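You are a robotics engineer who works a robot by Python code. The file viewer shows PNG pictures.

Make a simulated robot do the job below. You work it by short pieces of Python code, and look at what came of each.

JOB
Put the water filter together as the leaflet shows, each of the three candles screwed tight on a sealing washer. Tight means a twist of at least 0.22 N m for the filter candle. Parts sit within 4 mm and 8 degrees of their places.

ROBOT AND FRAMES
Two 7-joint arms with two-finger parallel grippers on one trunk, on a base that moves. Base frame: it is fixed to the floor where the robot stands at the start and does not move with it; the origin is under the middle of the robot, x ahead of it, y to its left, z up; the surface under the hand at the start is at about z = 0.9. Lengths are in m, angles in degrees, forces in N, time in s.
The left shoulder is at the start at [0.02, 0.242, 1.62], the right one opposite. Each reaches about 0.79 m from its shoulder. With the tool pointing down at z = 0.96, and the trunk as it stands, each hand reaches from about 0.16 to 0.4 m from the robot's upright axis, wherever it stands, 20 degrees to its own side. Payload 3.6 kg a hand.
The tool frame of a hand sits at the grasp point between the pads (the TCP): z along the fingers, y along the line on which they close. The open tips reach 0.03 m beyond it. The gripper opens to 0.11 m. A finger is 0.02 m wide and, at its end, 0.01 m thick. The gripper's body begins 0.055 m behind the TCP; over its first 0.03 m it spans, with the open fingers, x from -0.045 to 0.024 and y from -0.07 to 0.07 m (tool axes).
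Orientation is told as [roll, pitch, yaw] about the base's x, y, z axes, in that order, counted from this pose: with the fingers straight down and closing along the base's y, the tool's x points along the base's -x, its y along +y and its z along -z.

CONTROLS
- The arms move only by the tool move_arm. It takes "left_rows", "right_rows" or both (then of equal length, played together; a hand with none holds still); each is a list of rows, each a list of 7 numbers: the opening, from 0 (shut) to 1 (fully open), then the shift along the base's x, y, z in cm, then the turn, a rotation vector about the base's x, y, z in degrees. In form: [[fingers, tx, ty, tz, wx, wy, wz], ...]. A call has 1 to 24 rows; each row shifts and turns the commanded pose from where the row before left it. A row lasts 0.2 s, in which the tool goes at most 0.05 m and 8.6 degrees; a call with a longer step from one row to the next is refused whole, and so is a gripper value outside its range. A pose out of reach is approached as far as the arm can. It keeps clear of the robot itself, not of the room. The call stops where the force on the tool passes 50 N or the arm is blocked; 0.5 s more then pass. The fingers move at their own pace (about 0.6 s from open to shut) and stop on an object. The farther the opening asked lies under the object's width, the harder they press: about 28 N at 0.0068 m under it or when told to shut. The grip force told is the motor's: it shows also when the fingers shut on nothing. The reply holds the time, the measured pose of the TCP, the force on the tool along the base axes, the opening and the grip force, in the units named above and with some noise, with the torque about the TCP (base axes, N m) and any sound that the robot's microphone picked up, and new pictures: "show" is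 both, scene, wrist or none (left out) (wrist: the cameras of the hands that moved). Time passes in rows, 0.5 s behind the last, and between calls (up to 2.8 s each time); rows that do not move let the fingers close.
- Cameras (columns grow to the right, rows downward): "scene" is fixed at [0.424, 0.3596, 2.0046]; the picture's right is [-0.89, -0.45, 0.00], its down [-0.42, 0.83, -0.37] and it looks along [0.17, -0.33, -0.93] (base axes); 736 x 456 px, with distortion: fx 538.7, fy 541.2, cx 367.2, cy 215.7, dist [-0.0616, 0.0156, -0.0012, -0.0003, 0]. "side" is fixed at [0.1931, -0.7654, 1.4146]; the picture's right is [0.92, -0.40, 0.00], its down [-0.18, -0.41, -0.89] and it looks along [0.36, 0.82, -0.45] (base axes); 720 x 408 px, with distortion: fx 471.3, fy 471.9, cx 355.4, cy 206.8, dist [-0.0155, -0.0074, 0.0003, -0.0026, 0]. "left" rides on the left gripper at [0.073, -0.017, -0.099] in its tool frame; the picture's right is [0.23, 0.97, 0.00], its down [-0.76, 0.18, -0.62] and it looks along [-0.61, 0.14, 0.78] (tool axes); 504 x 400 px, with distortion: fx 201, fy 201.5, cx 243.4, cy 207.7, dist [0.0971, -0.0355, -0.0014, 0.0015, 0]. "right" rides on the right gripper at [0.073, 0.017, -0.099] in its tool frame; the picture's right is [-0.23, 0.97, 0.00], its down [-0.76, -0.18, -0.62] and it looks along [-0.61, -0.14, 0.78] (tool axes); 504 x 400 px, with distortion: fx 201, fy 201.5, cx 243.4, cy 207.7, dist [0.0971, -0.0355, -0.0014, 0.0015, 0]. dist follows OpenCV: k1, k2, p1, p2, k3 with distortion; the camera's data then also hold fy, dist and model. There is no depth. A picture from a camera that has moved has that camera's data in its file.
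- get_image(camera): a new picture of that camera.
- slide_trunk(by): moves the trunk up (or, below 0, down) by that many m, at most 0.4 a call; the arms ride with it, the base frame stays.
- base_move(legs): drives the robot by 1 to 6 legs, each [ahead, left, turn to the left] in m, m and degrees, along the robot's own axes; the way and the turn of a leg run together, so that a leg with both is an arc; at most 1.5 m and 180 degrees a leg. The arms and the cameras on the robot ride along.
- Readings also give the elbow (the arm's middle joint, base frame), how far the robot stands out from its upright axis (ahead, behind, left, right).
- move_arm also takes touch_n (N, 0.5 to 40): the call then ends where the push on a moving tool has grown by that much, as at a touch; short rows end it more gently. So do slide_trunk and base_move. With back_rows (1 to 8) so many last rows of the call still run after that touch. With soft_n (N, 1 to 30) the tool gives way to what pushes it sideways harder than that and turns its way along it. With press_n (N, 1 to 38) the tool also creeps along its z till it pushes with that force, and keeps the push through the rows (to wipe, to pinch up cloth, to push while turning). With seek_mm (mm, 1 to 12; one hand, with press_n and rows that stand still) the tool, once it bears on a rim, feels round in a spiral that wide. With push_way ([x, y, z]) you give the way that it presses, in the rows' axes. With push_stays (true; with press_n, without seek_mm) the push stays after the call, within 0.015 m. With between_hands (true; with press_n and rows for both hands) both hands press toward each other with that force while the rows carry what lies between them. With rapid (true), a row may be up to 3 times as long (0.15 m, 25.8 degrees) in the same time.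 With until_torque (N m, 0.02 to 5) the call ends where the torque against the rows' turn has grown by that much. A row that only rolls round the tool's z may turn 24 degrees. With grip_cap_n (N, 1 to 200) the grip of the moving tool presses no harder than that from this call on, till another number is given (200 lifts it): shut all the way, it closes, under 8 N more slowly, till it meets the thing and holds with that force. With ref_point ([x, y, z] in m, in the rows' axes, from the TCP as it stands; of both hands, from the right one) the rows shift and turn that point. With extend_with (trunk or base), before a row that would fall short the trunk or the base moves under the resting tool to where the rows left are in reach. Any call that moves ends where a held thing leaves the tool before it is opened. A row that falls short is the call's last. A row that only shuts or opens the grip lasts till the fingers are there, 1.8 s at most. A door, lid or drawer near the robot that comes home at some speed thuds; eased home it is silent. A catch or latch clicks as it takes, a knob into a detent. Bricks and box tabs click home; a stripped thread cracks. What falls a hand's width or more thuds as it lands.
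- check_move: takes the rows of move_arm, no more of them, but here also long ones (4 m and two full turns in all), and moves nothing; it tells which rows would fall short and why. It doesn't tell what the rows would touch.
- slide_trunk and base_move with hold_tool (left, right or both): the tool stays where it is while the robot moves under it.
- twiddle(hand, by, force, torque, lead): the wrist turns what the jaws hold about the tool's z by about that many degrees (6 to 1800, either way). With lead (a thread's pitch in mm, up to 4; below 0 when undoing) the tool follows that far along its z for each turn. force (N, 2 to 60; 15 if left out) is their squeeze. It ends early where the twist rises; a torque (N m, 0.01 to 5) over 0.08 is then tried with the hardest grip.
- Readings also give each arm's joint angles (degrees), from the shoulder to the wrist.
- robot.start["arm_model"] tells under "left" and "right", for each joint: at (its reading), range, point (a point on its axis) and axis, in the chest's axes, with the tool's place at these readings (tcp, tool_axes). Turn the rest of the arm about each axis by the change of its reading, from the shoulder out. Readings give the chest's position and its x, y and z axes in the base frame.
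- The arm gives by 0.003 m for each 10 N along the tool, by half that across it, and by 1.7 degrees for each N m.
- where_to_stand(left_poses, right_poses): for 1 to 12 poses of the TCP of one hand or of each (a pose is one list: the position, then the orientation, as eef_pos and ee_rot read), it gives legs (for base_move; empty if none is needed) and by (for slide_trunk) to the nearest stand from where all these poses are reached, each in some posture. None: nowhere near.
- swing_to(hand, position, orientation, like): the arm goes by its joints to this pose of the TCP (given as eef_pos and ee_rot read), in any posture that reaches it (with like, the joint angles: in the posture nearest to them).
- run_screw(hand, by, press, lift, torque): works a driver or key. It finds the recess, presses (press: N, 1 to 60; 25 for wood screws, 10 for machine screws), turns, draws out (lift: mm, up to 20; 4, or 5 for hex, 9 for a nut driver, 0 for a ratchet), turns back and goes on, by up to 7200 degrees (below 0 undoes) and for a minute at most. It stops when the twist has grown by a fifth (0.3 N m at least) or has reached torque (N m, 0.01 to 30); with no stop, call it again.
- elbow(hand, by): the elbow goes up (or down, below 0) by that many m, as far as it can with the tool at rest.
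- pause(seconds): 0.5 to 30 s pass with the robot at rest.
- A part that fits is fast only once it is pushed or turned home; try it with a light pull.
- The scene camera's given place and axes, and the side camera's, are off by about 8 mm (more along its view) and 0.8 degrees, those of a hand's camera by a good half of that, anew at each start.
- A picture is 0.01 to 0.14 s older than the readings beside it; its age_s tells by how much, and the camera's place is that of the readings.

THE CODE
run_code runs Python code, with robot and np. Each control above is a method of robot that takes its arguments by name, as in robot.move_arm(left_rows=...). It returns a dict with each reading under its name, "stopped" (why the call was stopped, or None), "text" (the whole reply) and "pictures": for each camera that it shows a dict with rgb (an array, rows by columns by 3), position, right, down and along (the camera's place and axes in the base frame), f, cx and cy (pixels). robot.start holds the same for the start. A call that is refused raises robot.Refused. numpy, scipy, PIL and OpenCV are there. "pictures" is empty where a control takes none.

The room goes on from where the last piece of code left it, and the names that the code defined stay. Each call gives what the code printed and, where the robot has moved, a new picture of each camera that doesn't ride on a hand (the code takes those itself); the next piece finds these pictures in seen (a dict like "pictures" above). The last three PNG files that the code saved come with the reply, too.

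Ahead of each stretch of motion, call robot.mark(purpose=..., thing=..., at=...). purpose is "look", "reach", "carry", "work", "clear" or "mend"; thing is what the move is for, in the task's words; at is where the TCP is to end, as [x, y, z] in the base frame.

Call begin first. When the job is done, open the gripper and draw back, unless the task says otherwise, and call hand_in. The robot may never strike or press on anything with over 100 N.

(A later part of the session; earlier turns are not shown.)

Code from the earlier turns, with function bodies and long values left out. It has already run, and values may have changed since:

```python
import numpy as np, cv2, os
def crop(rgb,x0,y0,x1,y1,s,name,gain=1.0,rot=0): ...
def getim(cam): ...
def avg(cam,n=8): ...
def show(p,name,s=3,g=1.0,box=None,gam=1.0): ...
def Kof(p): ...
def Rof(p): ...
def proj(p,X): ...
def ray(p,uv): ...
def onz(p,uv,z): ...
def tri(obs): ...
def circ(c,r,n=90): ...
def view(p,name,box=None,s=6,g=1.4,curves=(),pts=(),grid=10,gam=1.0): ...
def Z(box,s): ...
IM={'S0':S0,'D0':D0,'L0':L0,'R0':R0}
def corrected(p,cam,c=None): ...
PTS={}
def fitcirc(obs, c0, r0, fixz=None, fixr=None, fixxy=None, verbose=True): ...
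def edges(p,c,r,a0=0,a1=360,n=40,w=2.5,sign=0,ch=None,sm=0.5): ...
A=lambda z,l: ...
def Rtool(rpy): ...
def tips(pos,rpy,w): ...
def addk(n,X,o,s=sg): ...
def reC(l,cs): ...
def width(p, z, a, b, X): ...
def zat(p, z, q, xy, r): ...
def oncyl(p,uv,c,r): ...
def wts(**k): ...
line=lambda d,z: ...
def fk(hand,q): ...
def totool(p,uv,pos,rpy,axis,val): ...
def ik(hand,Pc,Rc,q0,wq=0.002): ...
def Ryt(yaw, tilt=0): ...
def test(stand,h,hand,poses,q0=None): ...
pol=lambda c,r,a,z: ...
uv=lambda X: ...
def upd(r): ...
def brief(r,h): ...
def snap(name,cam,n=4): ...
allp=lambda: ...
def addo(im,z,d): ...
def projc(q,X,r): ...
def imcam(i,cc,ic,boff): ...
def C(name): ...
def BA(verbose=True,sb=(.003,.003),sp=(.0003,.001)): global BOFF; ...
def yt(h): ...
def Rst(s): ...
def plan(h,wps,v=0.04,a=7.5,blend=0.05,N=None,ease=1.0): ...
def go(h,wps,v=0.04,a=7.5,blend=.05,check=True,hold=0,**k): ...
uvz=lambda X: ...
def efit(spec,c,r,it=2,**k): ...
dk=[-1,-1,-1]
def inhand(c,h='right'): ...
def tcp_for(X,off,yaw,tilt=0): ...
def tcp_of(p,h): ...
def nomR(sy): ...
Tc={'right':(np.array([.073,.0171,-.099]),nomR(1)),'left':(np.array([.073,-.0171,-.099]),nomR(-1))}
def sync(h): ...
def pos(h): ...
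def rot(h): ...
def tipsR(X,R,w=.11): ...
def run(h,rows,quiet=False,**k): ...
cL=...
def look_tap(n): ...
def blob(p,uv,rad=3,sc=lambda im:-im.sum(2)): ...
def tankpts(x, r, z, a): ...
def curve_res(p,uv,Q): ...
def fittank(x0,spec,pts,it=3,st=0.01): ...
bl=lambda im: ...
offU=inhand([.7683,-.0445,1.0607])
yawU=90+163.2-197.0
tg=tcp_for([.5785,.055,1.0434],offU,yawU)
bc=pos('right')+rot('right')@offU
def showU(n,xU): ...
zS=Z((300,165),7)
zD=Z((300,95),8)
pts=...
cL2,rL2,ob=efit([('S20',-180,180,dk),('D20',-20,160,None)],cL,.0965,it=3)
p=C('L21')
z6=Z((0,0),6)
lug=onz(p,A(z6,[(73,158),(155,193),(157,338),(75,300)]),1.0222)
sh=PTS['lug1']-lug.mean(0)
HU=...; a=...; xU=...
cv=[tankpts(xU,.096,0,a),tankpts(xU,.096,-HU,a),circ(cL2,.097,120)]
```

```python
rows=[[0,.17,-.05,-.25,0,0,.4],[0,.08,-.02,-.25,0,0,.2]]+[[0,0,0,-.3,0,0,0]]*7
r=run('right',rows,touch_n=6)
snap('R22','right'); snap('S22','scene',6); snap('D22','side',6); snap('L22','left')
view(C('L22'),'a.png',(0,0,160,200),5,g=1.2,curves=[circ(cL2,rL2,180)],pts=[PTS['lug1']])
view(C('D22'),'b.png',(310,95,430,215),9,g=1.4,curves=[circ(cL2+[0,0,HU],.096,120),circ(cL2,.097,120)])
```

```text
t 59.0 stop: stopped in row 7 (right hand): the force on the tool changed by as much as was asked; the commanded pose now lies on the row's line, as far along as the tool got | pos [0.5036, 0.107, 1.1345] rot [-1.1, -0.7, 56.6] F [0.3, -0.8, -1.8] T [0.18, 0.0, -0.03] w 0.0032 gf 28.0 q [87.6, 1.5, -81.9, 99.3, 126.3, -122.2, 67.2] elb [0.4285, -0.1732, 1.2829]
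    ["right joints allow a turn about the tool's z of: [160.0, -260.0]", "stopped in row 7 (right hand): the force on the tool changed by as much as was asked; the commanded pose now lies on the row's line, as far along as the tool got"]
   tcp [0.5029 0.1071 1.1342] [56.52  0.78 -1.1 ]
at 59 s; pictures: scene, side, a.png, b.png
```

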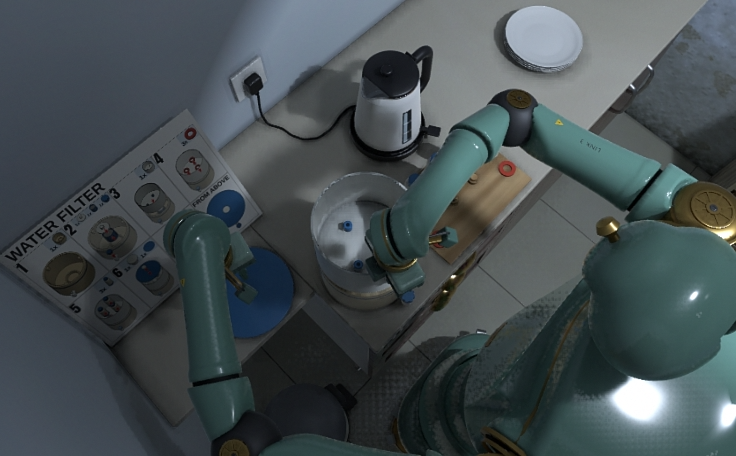

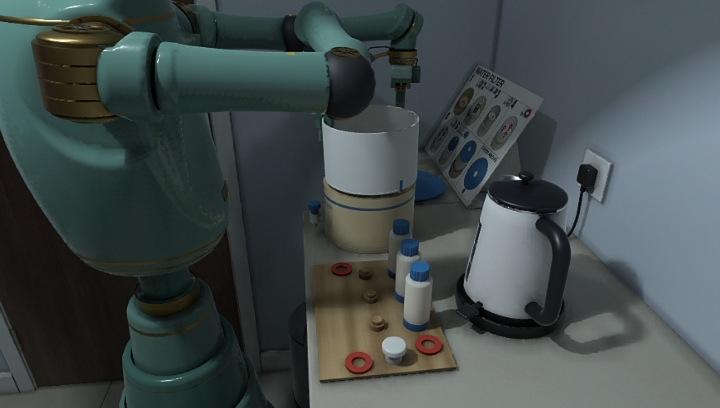

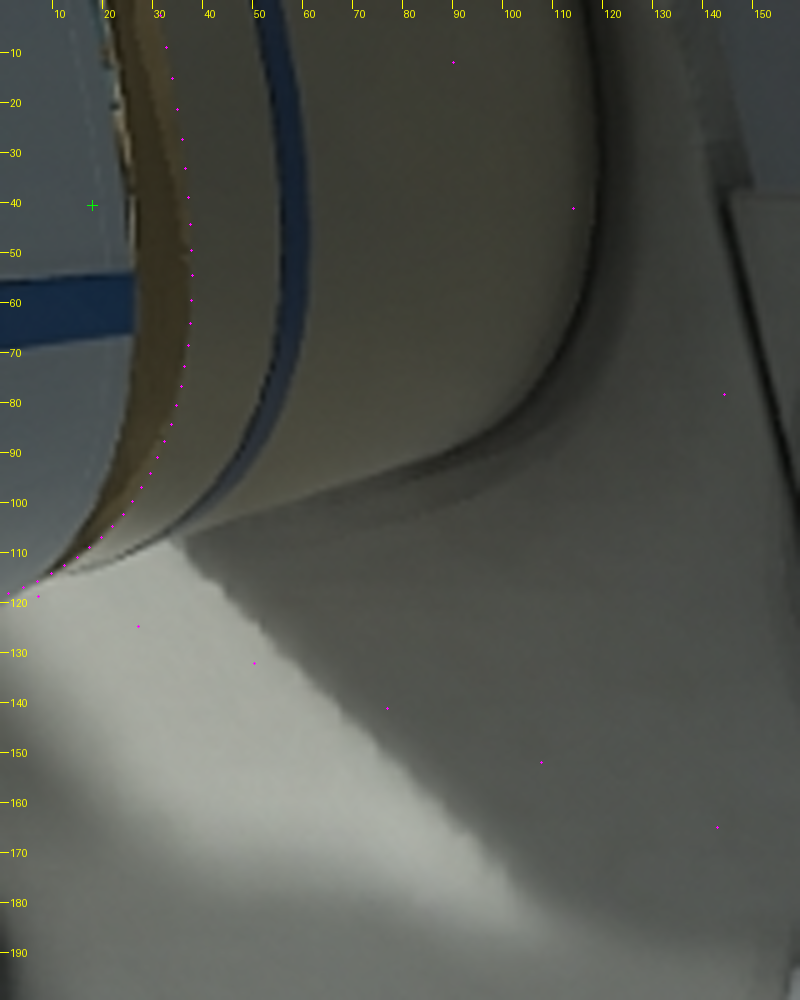

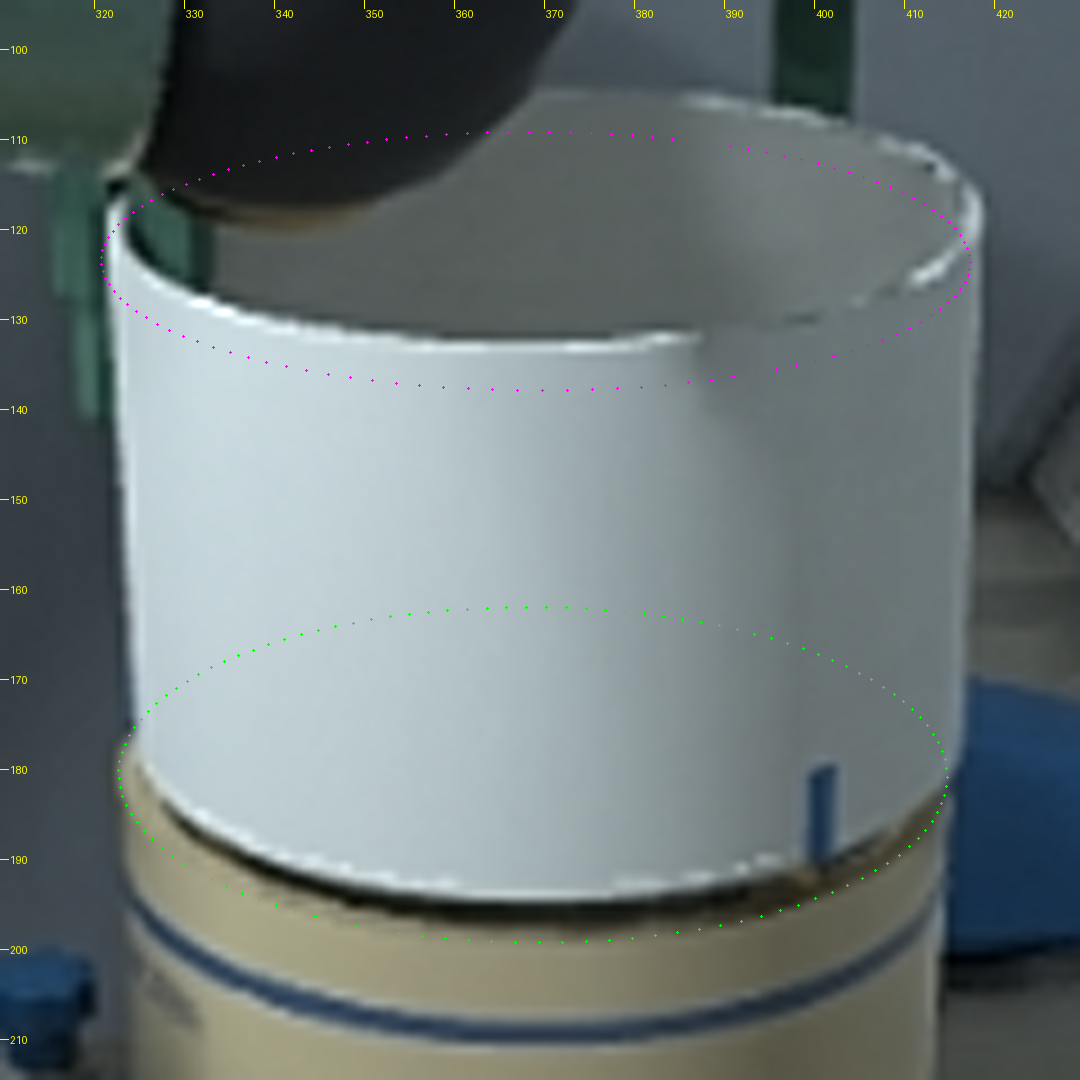

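```python
def fitU(n,x0,stud=True):
    ps=[]
    for da in(180,300):
        uv0=proj(C('S'+n),tankpts(x0,.0465,-.103,x0[5]+np.radians(da)))[0]; ps.append(('S'+n,blob(C('S'+n),uv0,2.2,sc=lambda im:-im[...,2]),.0465,-.103,da))
    uv0=proj(C('D'+n),tankpts(x0,.096,-.114,x0[5]+np.radians(120)))[0]
    im=C('D'+n)['rgbf']; u0,v0=np.round(uv0).astype(int); w=np.clip((im[...,2]-im[...,0])[v0-8:v0+9,u0-6:u0+7]-22,0,None); uu,vv=np.meshgrid(np.arange(u0-6,u0+7),np.arange(v0-8,v0+9))
    ps.append(('D'+n,np.array([(w*uu).sum(),(w*vv).sum()])/w.sum(),.096,-.114,120))
    x=fittank(x0,[('S'+n,0,-100,20,dk),('D'+n,0,180,320,[1,1,1]),('D'+n,0,-10,40,None),('S'+n,-HU,70,150,None),('D'+n,-HU,175,300,dk)],ps,st=.02)
    a=np.radians(np.arange(0,360,3)); cv=[tankpts(x,.096,0,a),tankpts(x,.096,-HU,a),circ(cL2,.097,120)]
    view(C('D'+n),'b.png',(310,95,430,215),9,g=1.4,curves=cv,pts=[ps[2][1]]); view(C('S'+n),'c.png',(300,165,430,320),7,g=1.4,curves=cv,pts=[ps[0][1],ps[1][1]])
    return x
print('21:'); x21=fitU('21',xU)
print('22:'); x22=fitU('22',np.array([.5795,.054,1.156,0,-.02,np.radians(163.2)]))
print('skirt centre',tankpts(x22,0,-HU-.01,0),cL2)
```

```text
21:
rim c [0.5753 0.0566 1.166 ] tilt [-0.49  0.4 ] mark az 162.74 bottom c [0.5745 0.0556 1.0425] rms 0.71 pt res [ 0.1  0.2  0.1 -0.3  0.   0.1]
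22:
rim c [0.5793 0.0542 1.1562] tilt [-0.31 -0.83] mark az 163.32 bottom c [0.5811 0.0535 1.0327] rms 0.86 pt res [ 0.1  0.3  0.2 -0.5 -0.   0.4]
skirt centre [[0.5812 0.0535 1.0227]] [0.5782 0.0551 1.0223]
at 59 s; pictures: b.png, c.png
```

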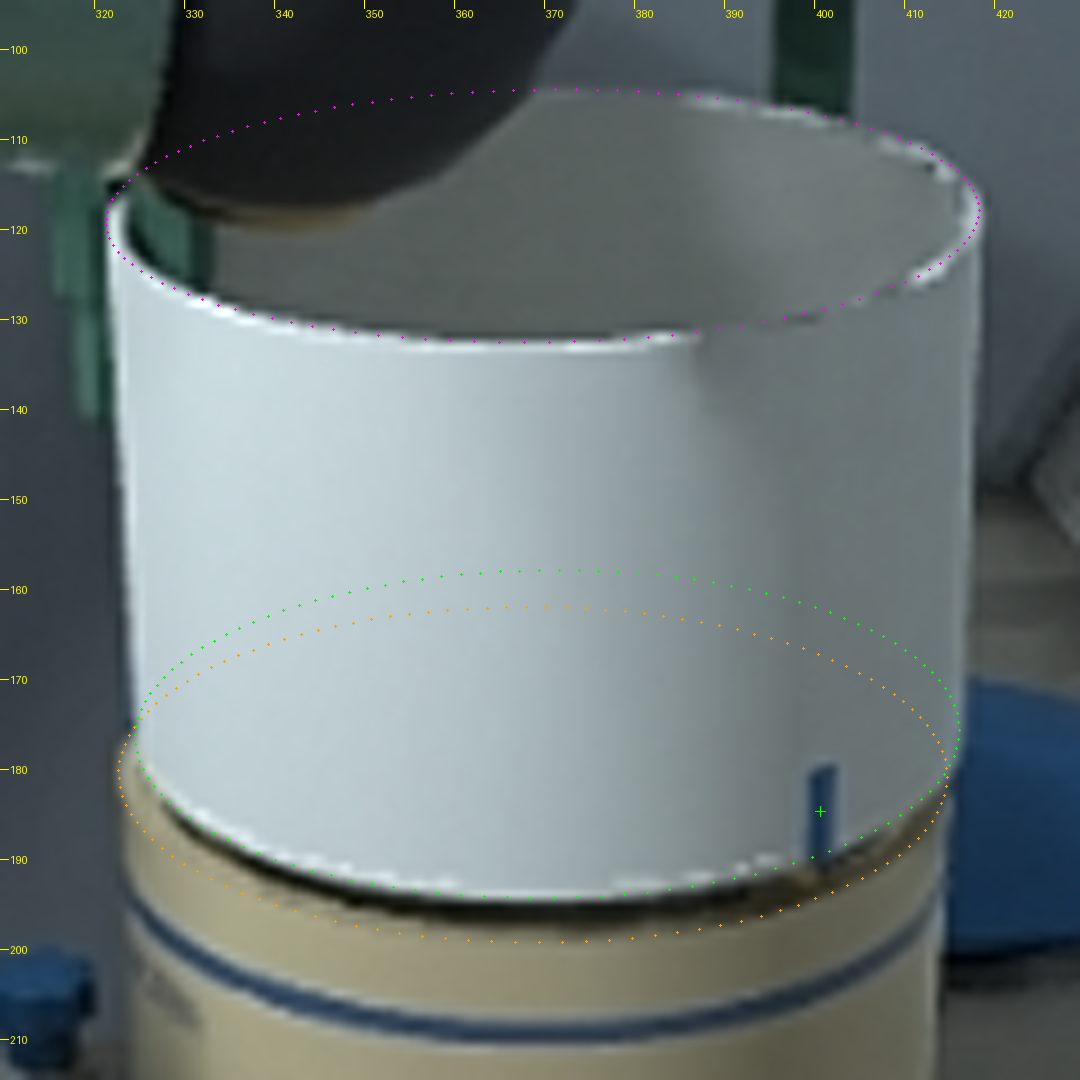

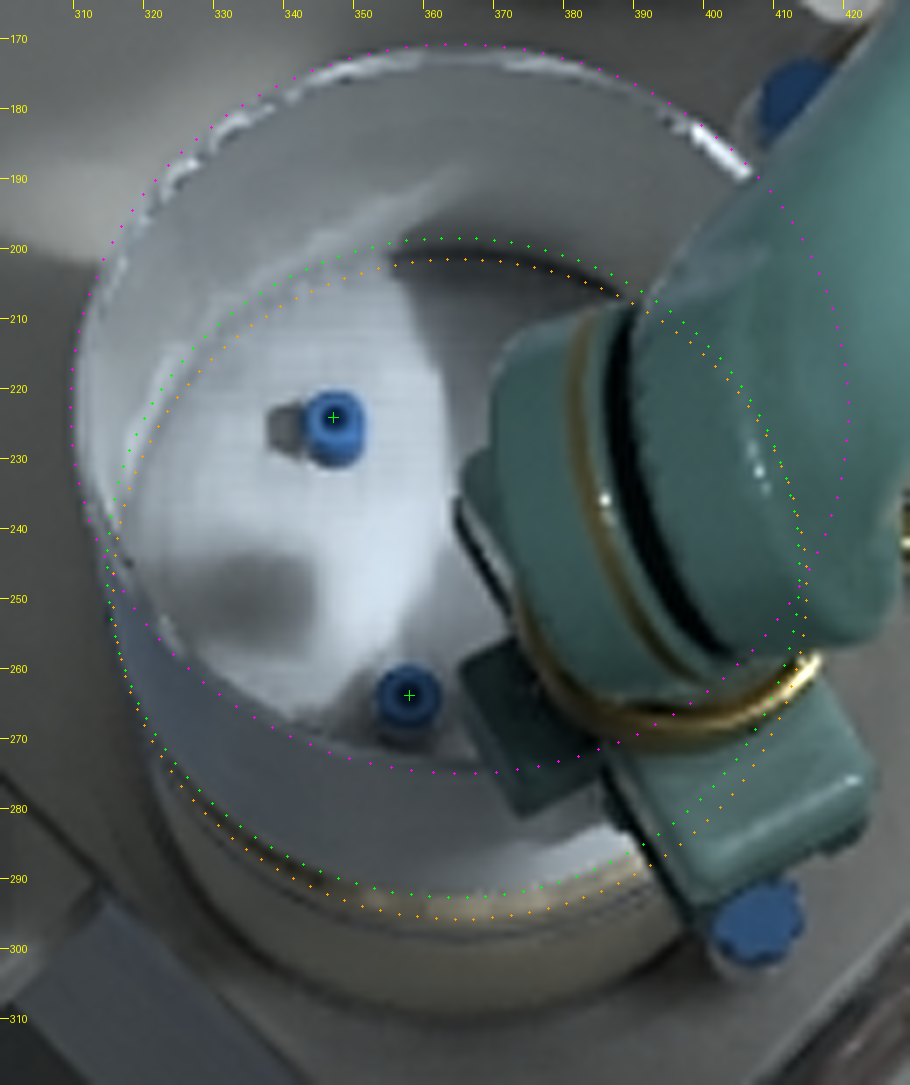

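```python
r=run('right',[[0,-.11,.06,.02,0,0,0],[0,-.11,.06,0,0,0,0]])
snap('S23','scene',6); snap('D23','side',6)
x23=fitU('23',x22+[-.002,.001,0,0,.005,0]); print('skirt centre',tankpts(x23,0,-HU-.01,0),cL2)
```

```text
t 59.6 stop: None | pos [0.5016, 0.109, 1.1346] rot [-0.2, 0.3, 56.6] F [1.0, 0.0, -3.7] T [0.17, 0.17, 0.03] w 0.0032 gf 28.1 q [87.8, 1.1, -82.3, 98.7, 127.6, -122.2, 67.2] elb [0.4298, -0.1661, 1.2849]
    ["right joints allow a turn about the tool's z of: [160.0, -260.0]"]
   tcp [0.5013 0.108  1.1337] [56.7  -0.24 -0.13]
rim c [0.5767 0.0563 1.1537] tilt [-0.59  0.21] mark az 163.28 bottom c [0.5763 0.055  1.0302] rms 0.82 pt res [ 0.2  0.2  0.3 -0.4 -0.   0.3]
skirt centre [[0.5763 0.0549 1.0202]] [0.5782 0.0551 1.0223]
at 60 s; pictures: scene, side, b.png, c.png
```

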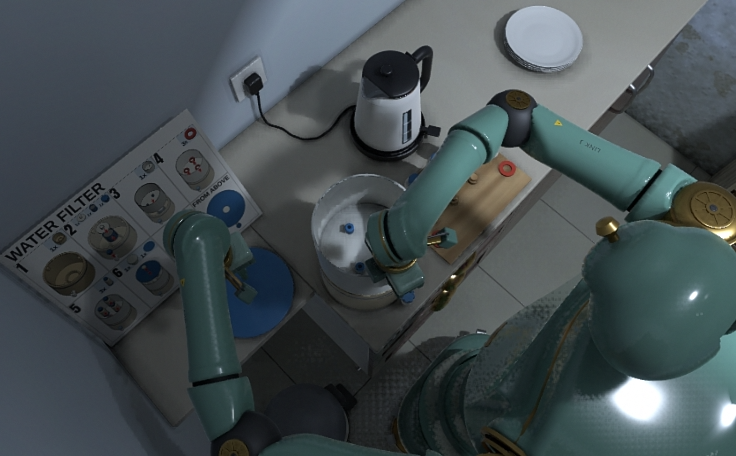

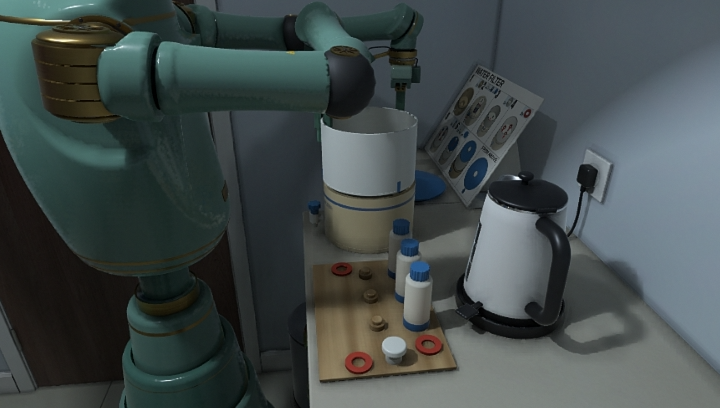

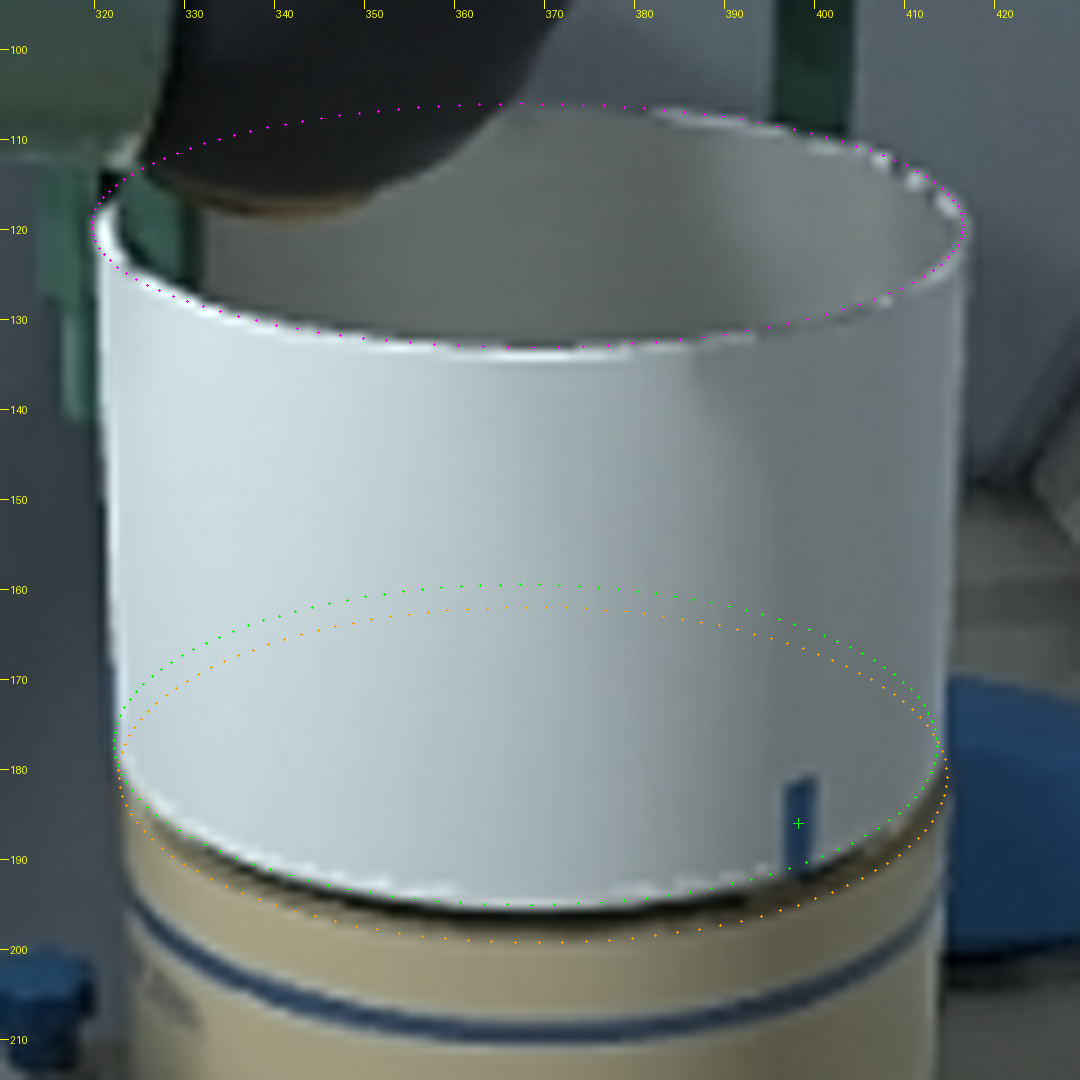

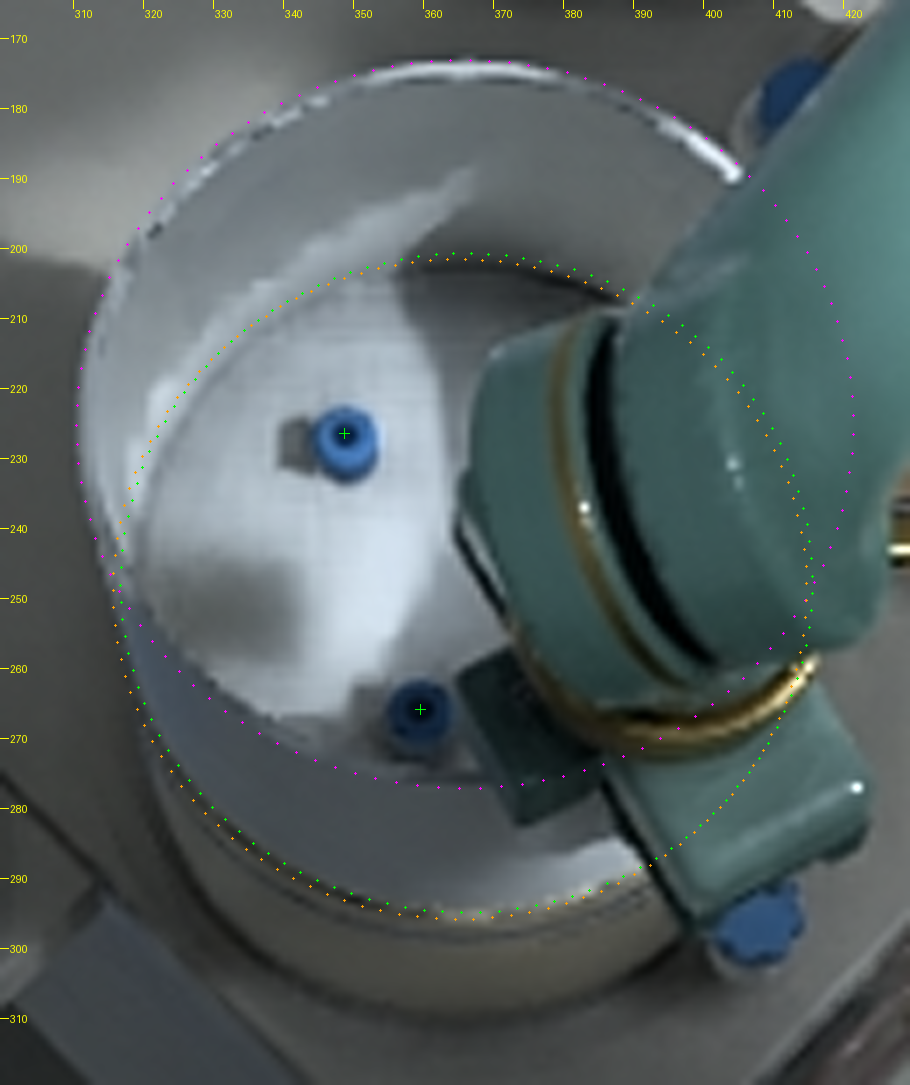

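```python
r=run('right',[[0,.05,0,-.25,0,0,0]]+[[0,0,0,-.25,0,0,0]]*5,touch_n=8)
snap('S24','scene',6); snap('D24','side',6); snap('L24','left')
x24=fitU('24',x23+[.001,0,pos('right')[2]-1.1337,0,0,0]); print('skirt centre',tankpts(x24,0,-HU-.01,0),cL2)
view(C('L24'),'a.png',(0,0,160,200),5,g=1.2,curves=[circ(cL2,rL2,180)],pts=[PTS['lug1']])
```

```text
t 61.4 stop: stopped in row 6 (right hand): the force on the tool changed by as much as was asked; the commanded pose now lies on the row's line, as far along as the tool got | pos [0.5026, 0.1085, 1.1259] rot [-0.2, 0.1, 56.5] F [0.3, -0.1, -2.2] T [0.14, 0.22, -0.02] w 0.0032 gf 28.1 q [86.9, 1.2, -82.6, 98.6, 126.3, -121.6, 66.6] elb [0.4317, -0.1695, 1.2783]
    ["right joints allow a turn about the tool's z of: [160.0, -260.0]", "stopped in row 6 (right hand): the force on the tool changed by as much as was asked; the commanded pose now lies on the row's line, as far along as the tool got"]
   tcp [0.5006 0.1076 1.127 ] [56.59 -0.13 -0.22]
rim c [0.5773 0.0565 1.1472] tilt [-0.41  0.16] mark az 163.33 bottom c [0.577  0.0556 1.0237] rms 0.86 pt res [ 0.1  0.2  0.3 -0.3 -0.   0.4]
skirt centre [[0.5769 0.0555 1.0137]] [0.5782 0.0551 1.0223]
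at 61 s; pictures: scene, side, b.png, c.png, a.png
```

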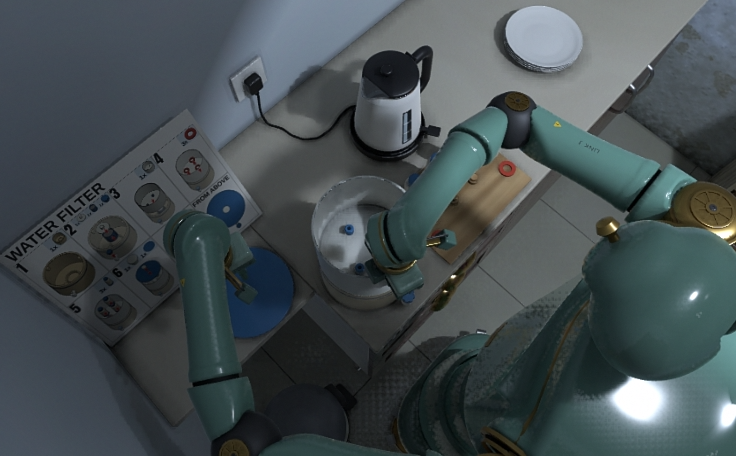

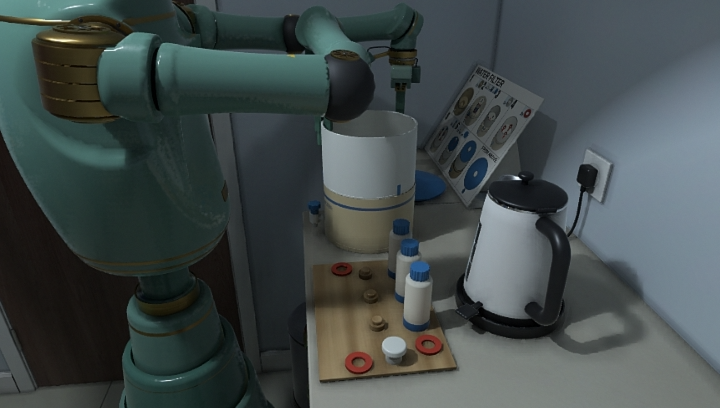

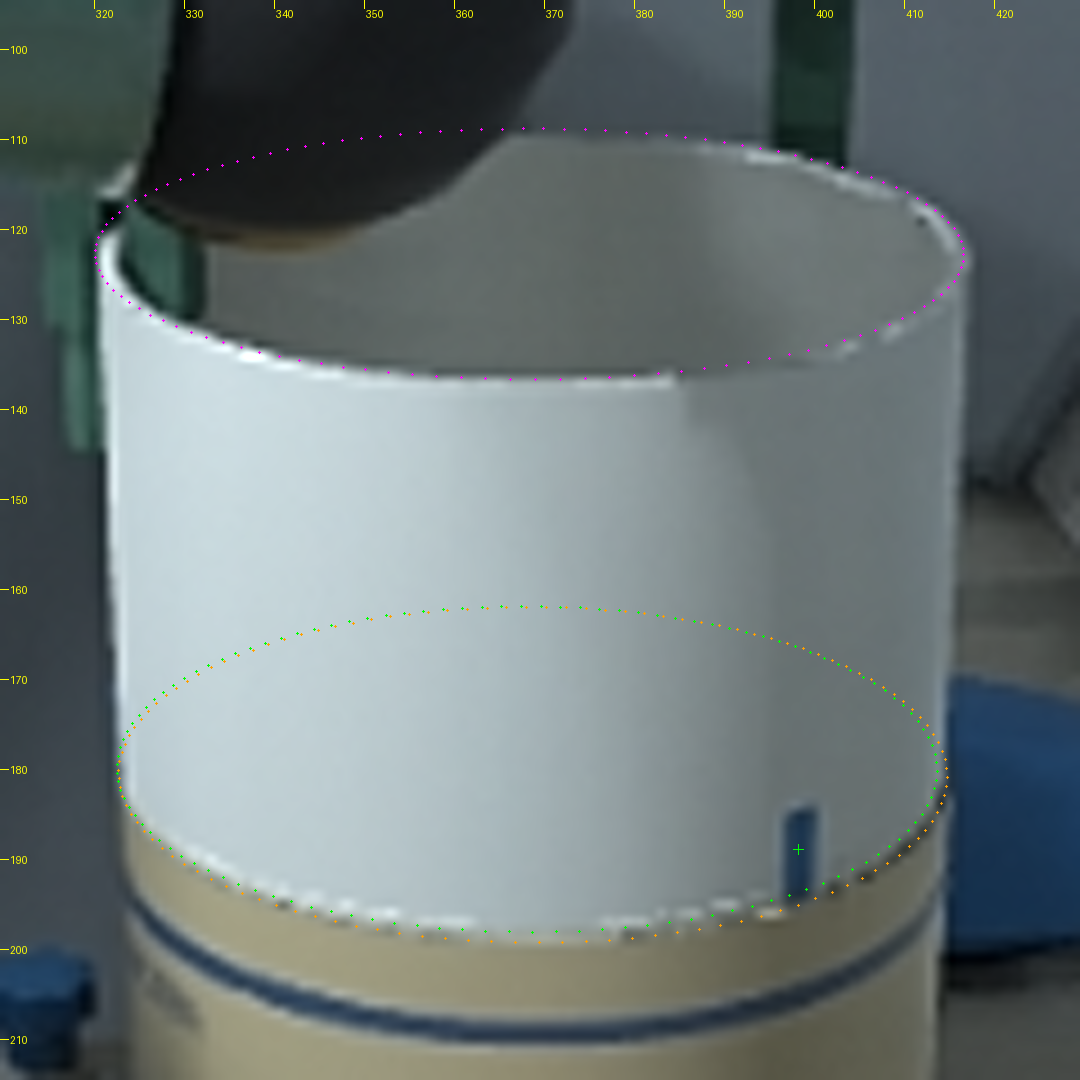

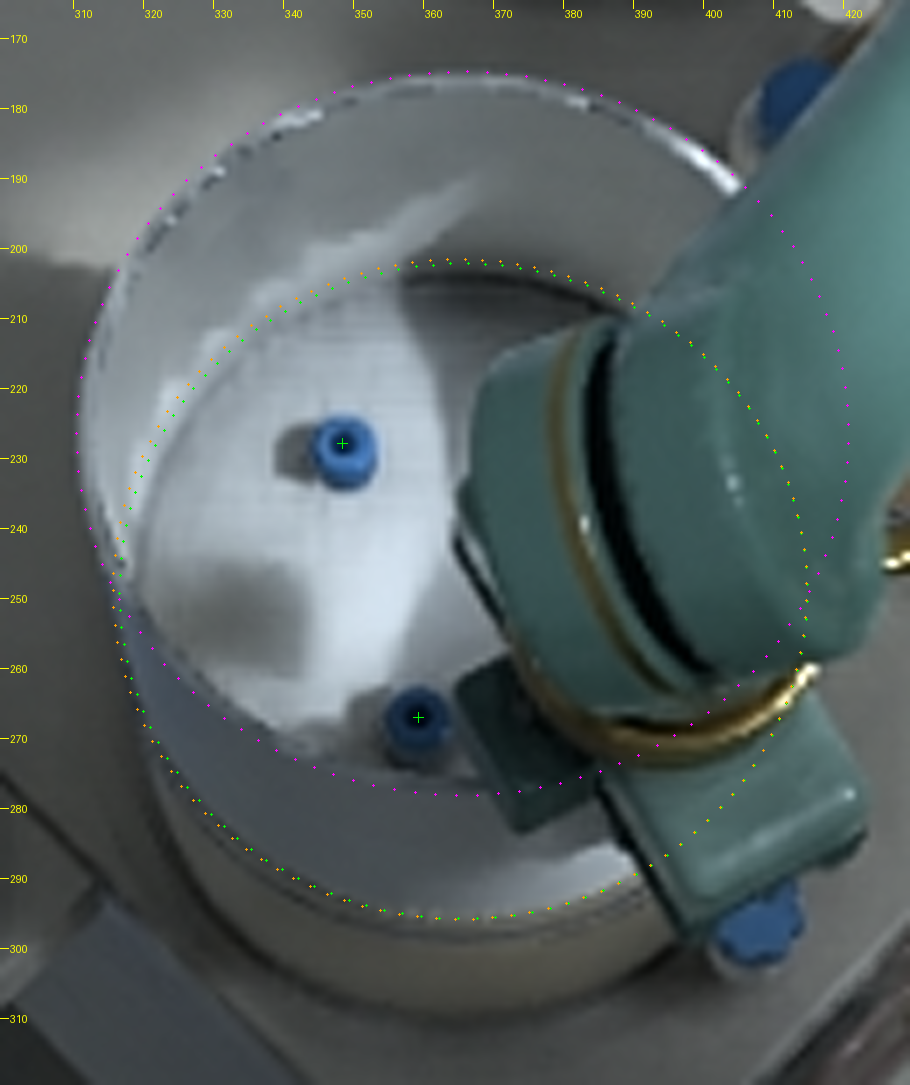

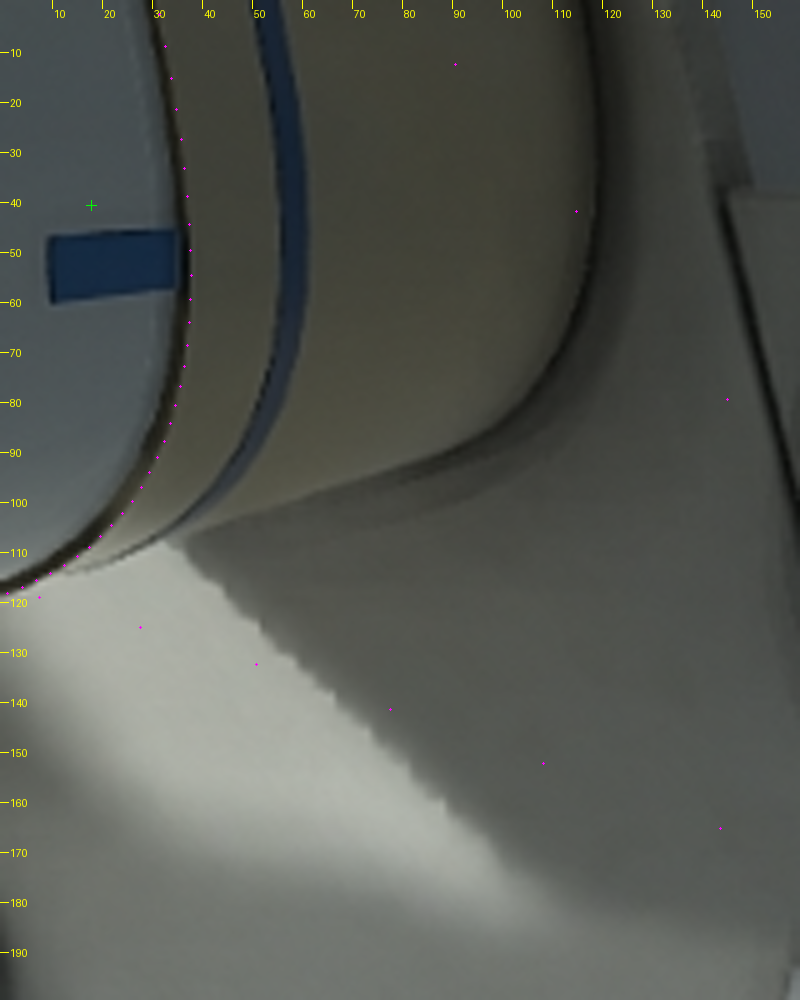

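```python
X0,Rr0=tcp_of(IM['R0'],'right'); z8=Z((205,50),8)
for yy in(0.0,0.01): print(totool(C('D0'),A(z8,[(125,303),(228,410),(333,325),(272,198)]),X0,[0,0,0],1,yy))
z9_=Z((505,60),9)
for zz in(-.09,-.11): print(totool(C('S0'),A(z9_,[(757,935),(862,935),(930,868),(897,762),(722,822)]),X0,[0,0,0],2,zz))
def boxpts(x0,x1,y0,y1,z0,z1,d=.004):
    g=[np.linspace(a,b,max(2,int(abs(b-a)/d)+1)) for a,b in((x0,x1),(y0,y1),(z0,z1))]
    P=np.array(np.meshgrid(*g,indexing='ij')).reshape(3,-1).T
    m=np.zeros(len(P),bool)
    for k in range(3): m|=(P[:,k]==g[k][0])|(P[:,k]==g[k][-1])
    return P[m]
def handpts(w,h='right'):
    sy=1 if h=='right' else -1; Pp={}
    f=np.vstack([boxpts(-.01,.01,w/2,w/2+.01,.012,.03,.002),boxpts(-.01,.01,w/2,w/2+.0145,-.042,.012,.003),boxpts(-.013,.013,w/2,w/2+.016,-.055,-.042)])
    Pp['fing']=np.vstack([f,f*[1,-1,1]]); Pp['body']=boxpts(-.024,.024,-.053,.053,-.1,-.055); Pp['box']=boxpts(-.045,-.024,-.016,.016,-.093,-.057)
    c=boxpts(-.017,.017,-.013,.013,-.024,.001); Pp['cam']=c@Tc[h][1]+Tc[h][0]
    a=np.linspace(0,2*np.pi,40); Pp['wrist']=np.vstack([np.c_[r*np.cos(a),r*np.sin(a),z+0*a] for r,z in[(.033,-.1),(.036,-.12),(.036,-.135),(.045,-.16),(.058,-.19),(.058,-.21)]])
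    return Pp
print(handpts(.04)['cam'].min(0),handpts(.04)['cam'].max(0))
cT=np.array([.5775,.0556]); ZRIM=1.1465; ZFL=1.027
def cyl_d(P,c,r,z0,z1):
    dr=np.hypot(*(P[:,:2]-np.array(c)[:2]).T)-r; dz=np.maximum(P[:,2]-z1,z0-P[:,2])
    return np.where((dr>0)&(dz>0),np.hypot(dr,dz),np.maximum(dr,dz))
def tube_d(P,c,r0,r1,z1):
    rr=np.hypot(*(P[:,:2]-c).T); dr=np.maximum(r0-rr,rr-r1); dz=P[:,2]-z1
    return np.where((dr>0)&(dz>0),np.hypot(dr,dz),np.maximum(dr,dz))
OB={'cA':PTS['cA'],'cB':PTS['cB'],'cC':PTS['cC']}
def clear(X,R,w,skip=(),h='right'):
    out=[]
    for n,P in handpts(w,h).items():
        Q=P@R.T+X; ds={'tank':tube_d(Q,cT,.0922,.097,ZRIM),'lidknob':cyl_d(Q,PTS['knob'],.018,.9,.9325),'peg1':cyl_d(Q,PTS['peg1'],.0125,.9,.921),'peg2':cyl_d(Q,[.475,-.1755],.0125,.9,.921),'peg3':cyl_d(Q,[.455,-.2425],.0125,.9,.921),
          'switch':cyl_d(Q,[.583,-.300],.022,.9,.945),'kettle':cyl_d(Q,[.697,-.261],.09,.9,1.135),'tapknob':cyl_d(Q,PTS['stem'],.014,.9,.976)}
        for k,c in OB.items(): ds[k]=np.minimum(cyl_d(Q,c,.0205,c[2]-.111,c[2]-.019),cyl_d(Q,c,.015,c[2]-.111,c[2]))
        for k,d in ds.items():
            if k not in skip: out.append((round(float(d.min())*1000,1),n,k))
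    return sorted(out)[:4]
STUD={a:np.array(pol(cT,.0465,a+.3,1.0435)) for a in(343,103,223)}
def wpose(c,zbot,yaw,tilt):
    # washer axis at tool x=+-2 mm, lowest finger corner at zbot
    R=Ryt(yaw,tilt); s=np.sign(tilt); X=np.array([c[0],c[1],0])-R@np.array([.002*s,0,.028]); X[2]=zbot-(R@np.array([.01*s,0,.03]))[2]; return X,R
for n,yaw,tilt in[('w1',-17,10),('w1',0,10),('w2',10,-12),('w2',0,-12),('w3',45,10),('w3',35,10)]: print(n,yaw,tilt,clear(*wpose(PTS[n],.904,yaw,tilt),.052))
for a,yaw,tilt in[(343,-17,10),(103,103,10),(103,90,10),(223,43,-12),(223,43,-8),(223,30,-12)]:
    X,R=wpose(STUD[a],ZFL+.001,yaw,tilt); cam=X+R@Tc['right'][0]; s=STUD[a]; e=cam+(s-cam)*(cam[2]-ZRIM)/(cam[2]-s[2])
    print(a,yaw,tilt,clear(X,R,.05),'sight radius at rim',np.hypot(*(e[:2]-cT)).round(3))
```

```text
[[ 0.0993  0.     -0.1175]
 [ 0.0861  0.     -0.0998]
 [ 0.0687  0.     -0.1111]
 [ 0.0757  0.     -0.131 ]]
[[ 0.098   0.01   -0.1153]
 [ 0.0846  0.01   -0.0973]
 [ 0.0669  0.01   -0.1088]
 [ 0.074   0.01   -0.129 ]]
[[ 0.078   0.0263 -0.09  ]
 [ 0.0948  0.0173 -0.09  ]
 [ 0.1016 -0.0016 -0.09  ]
 [ 0.0896 -0.0196 -0.09  ]
 [ 0.065   0.0075 -0.09  ]]
[[ 0.0745  0.0402 -0.11  ]
 [ 0.0909  0.0314 -0.11  ]
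 [ 0.0975  0.013  -0.11  ]
 [ 0.0858 -0.0045 -0.11  ]
 [ 0.0619  0.0219 -0.11  ]]
[ 0.0586 -0.0019 -0.1259] [ 0.1013  0.0394 -0.0901]
w1 -17 10 [(17.6, 'fing', 'peg1'), (24.4, 'body', 'tank'), (36.4, 'fing', 'tank'), (37.1, 'wrist', 'tank')]
w1 0 10 [(8.8, 'fing', 'peg1'), (32.6, 'body', 'tank'), (41.9, 'fing', 'tank'), (44.2, 'box', 'tank')]
w2 10 -12 [(17.4, 'fing', 'lidknob'), (44.2, 'box', 'cC'), (45.8, 'fing', 'peg3'), (49.3, 'box', 'lidknob')]
w2 0 -12 [(22.3, 'fing', 'lidknob'), (39.9, 'fing', 'peg3'), (44.5, 'box', 'cC'), (49.3, 'box', 'lidknob')]
w3 45 10 [(3.5, 'box', 'cC'), (12.4, 'fing', 'cC'), (13.4, 'body', 'cC'), (13.6, 'fing', 'lidknob')]
w3 35 10 [(4.3, 'box', 'cC'), (6.5, 'fing', 'cC'), (7.4, 'body', 'cC'), (19.9, 'fing', 'lidknob')]
343 -17 10 [(12.5, 'box', 'tank'), (13.7, 'body', 'tank'), (14.6, 'cam', 'tank'), (23.8, 'fing', 'tank')] sight radius at rim 0.051
103 103 10 [(12.5, 'box', 'tank'), (13.7, 'body', 'tank'), (14.6, 'cam', 'tank'), (23.8, 'fing', 'tank')] sight radius at rim 0.051
103 90 10 [(7.1, 'body', 'tank'), (8.4, 'cam', 'tank'), (10.9, 'box', 'tank'), (18.3, 'fing', 'tank')] sight radius at rim 0.056
223 43 -12 [(15.9, 'body', 'tank'), (19.9, 'cam', 'tank'), (23.8, 'fing', 'tank'), (41.9, 'wrist', 'tank')] sight radius at rim 0.085
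223 43 -8 [(11.5, 'body', 'tank'), (20.3, 'cam', 'tank'), (23.4, 'fing', 'tank'), (33.1, 'wrist', 'tank')] sight radius at rim 0.095
223 30 -12 [(9.1, 'body', 'tank'), (18.2, 'cam', 'tank'), (18.7, 'fing', 'tank'), (40.1, 'wrist', 'tank')] sight radius at rim 0.083
at 61 s; pictures: none, as the robot has not moved
```

```python
def pathclear(h,wps,skip=(),w=None,first=0,**k):
    rows,Q=plan(h,wps,**k); res=[]
    Qd=np.array([np.interp(np.arange(first,len(Q)-.99,.34),np.arange(len(Q)),Q[:,j]) for j in range(7)]).T
    for i,s in enumerate(Qd): res.append(clear(s[:3],Rst(s),w if w else s[5]*.11,skip,h)[0]+(round(first+i*.34,1),))
    print('rows',len(rows),'min clear',sorted(res)[:3]); return min(res)[0]
robot.mark(purpose='clear',thing='upper tank',at=[.5,.108,1.19])
r=run('right',[[.25,0,0,0,0,0,0]])
W1,_=wpose(PTS['w1'],.9045,-17,10); print(W1)
p0=pos('right')
wp=[dict(p=[p0[0],p0[1],1.215],b=.03),dict(p=[W1[0]-.012,W1[1]-.005,1.205],yaw=-17,tilt=10,g=.5,b=.05),dict(p=[W1[0],W1[1],W1[2]+.025])]
if pathclear('right',wp,a=8)>5:
    robot.mark(purpose='reach',thing='sealing washer',at=W1.tolist())
    r=go('right',wp,a=8,hold=1)
    snap('R25','right'); snap('S25','scene',8); snap('D25','side',6)
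    view(C('R25'),'a.png',(150,70,350,240),6,g=1.4,curves=[circ(PTS['w1'],.02,40),circ(PTS['w1'],.01,20)])
    view(C('S25'),'c.png',(300,165,430,320),7,g=1.4,curves=[circ([*cT,ZRIM],.096,120)],pts=list(STUD.values()))
```

```text
t 62.4 stop: None | pos [0.5029, 0.108, 1.126] rot [-0.1, 0.2, 56.5] F [-0.1, 0.1, -1.0] T [0.0, -0.01, 0.03] w 0.0271 gf 0.1 q [86.9, 1.3, -82.6, 98.5, 126.3, -121.6, 66.5] elb [0.4301, -0.1717, 1.2778]
    ["right joints allow a turn about the tool's z of: [160.0, -260.0]"]
   tcp [0.5009 0.1071 1.1271] [56.59 -0.16 -0.18]
[ 0.4587 -0.0727  0.9358]
rows 18 min clear [(9.0, 'fing', 'tank', 0.0), (9.0, 'fing', 'tank', 0.3), (9.0, 'fing', 'tank', 0.7)]
t 66.6 stop: None | pos [0.4597, -0.0717, 0.9594] rot [0.0, -10.0, -16.6] F [-0.1, 0.3, 0.7] T [0.0, 0.0, 0.0] w 0.0541 gf 0.1 q [74.3, 34.8, -102.5, 120.6, 82.4, -94.7, 122.1] elb [0.3293, -0.329, 1.216]
    ["right joints allow a turn about the tool's z of: [50.0, -300.0]"]
   tcp [ 0.4586 -0.0711  0.9569] [-16.76  10.09   0.08]
   err mm [-0.1  1.7 -3.9] rows 19
at 67 s; pictures: scene, side, a.png, c.png
```

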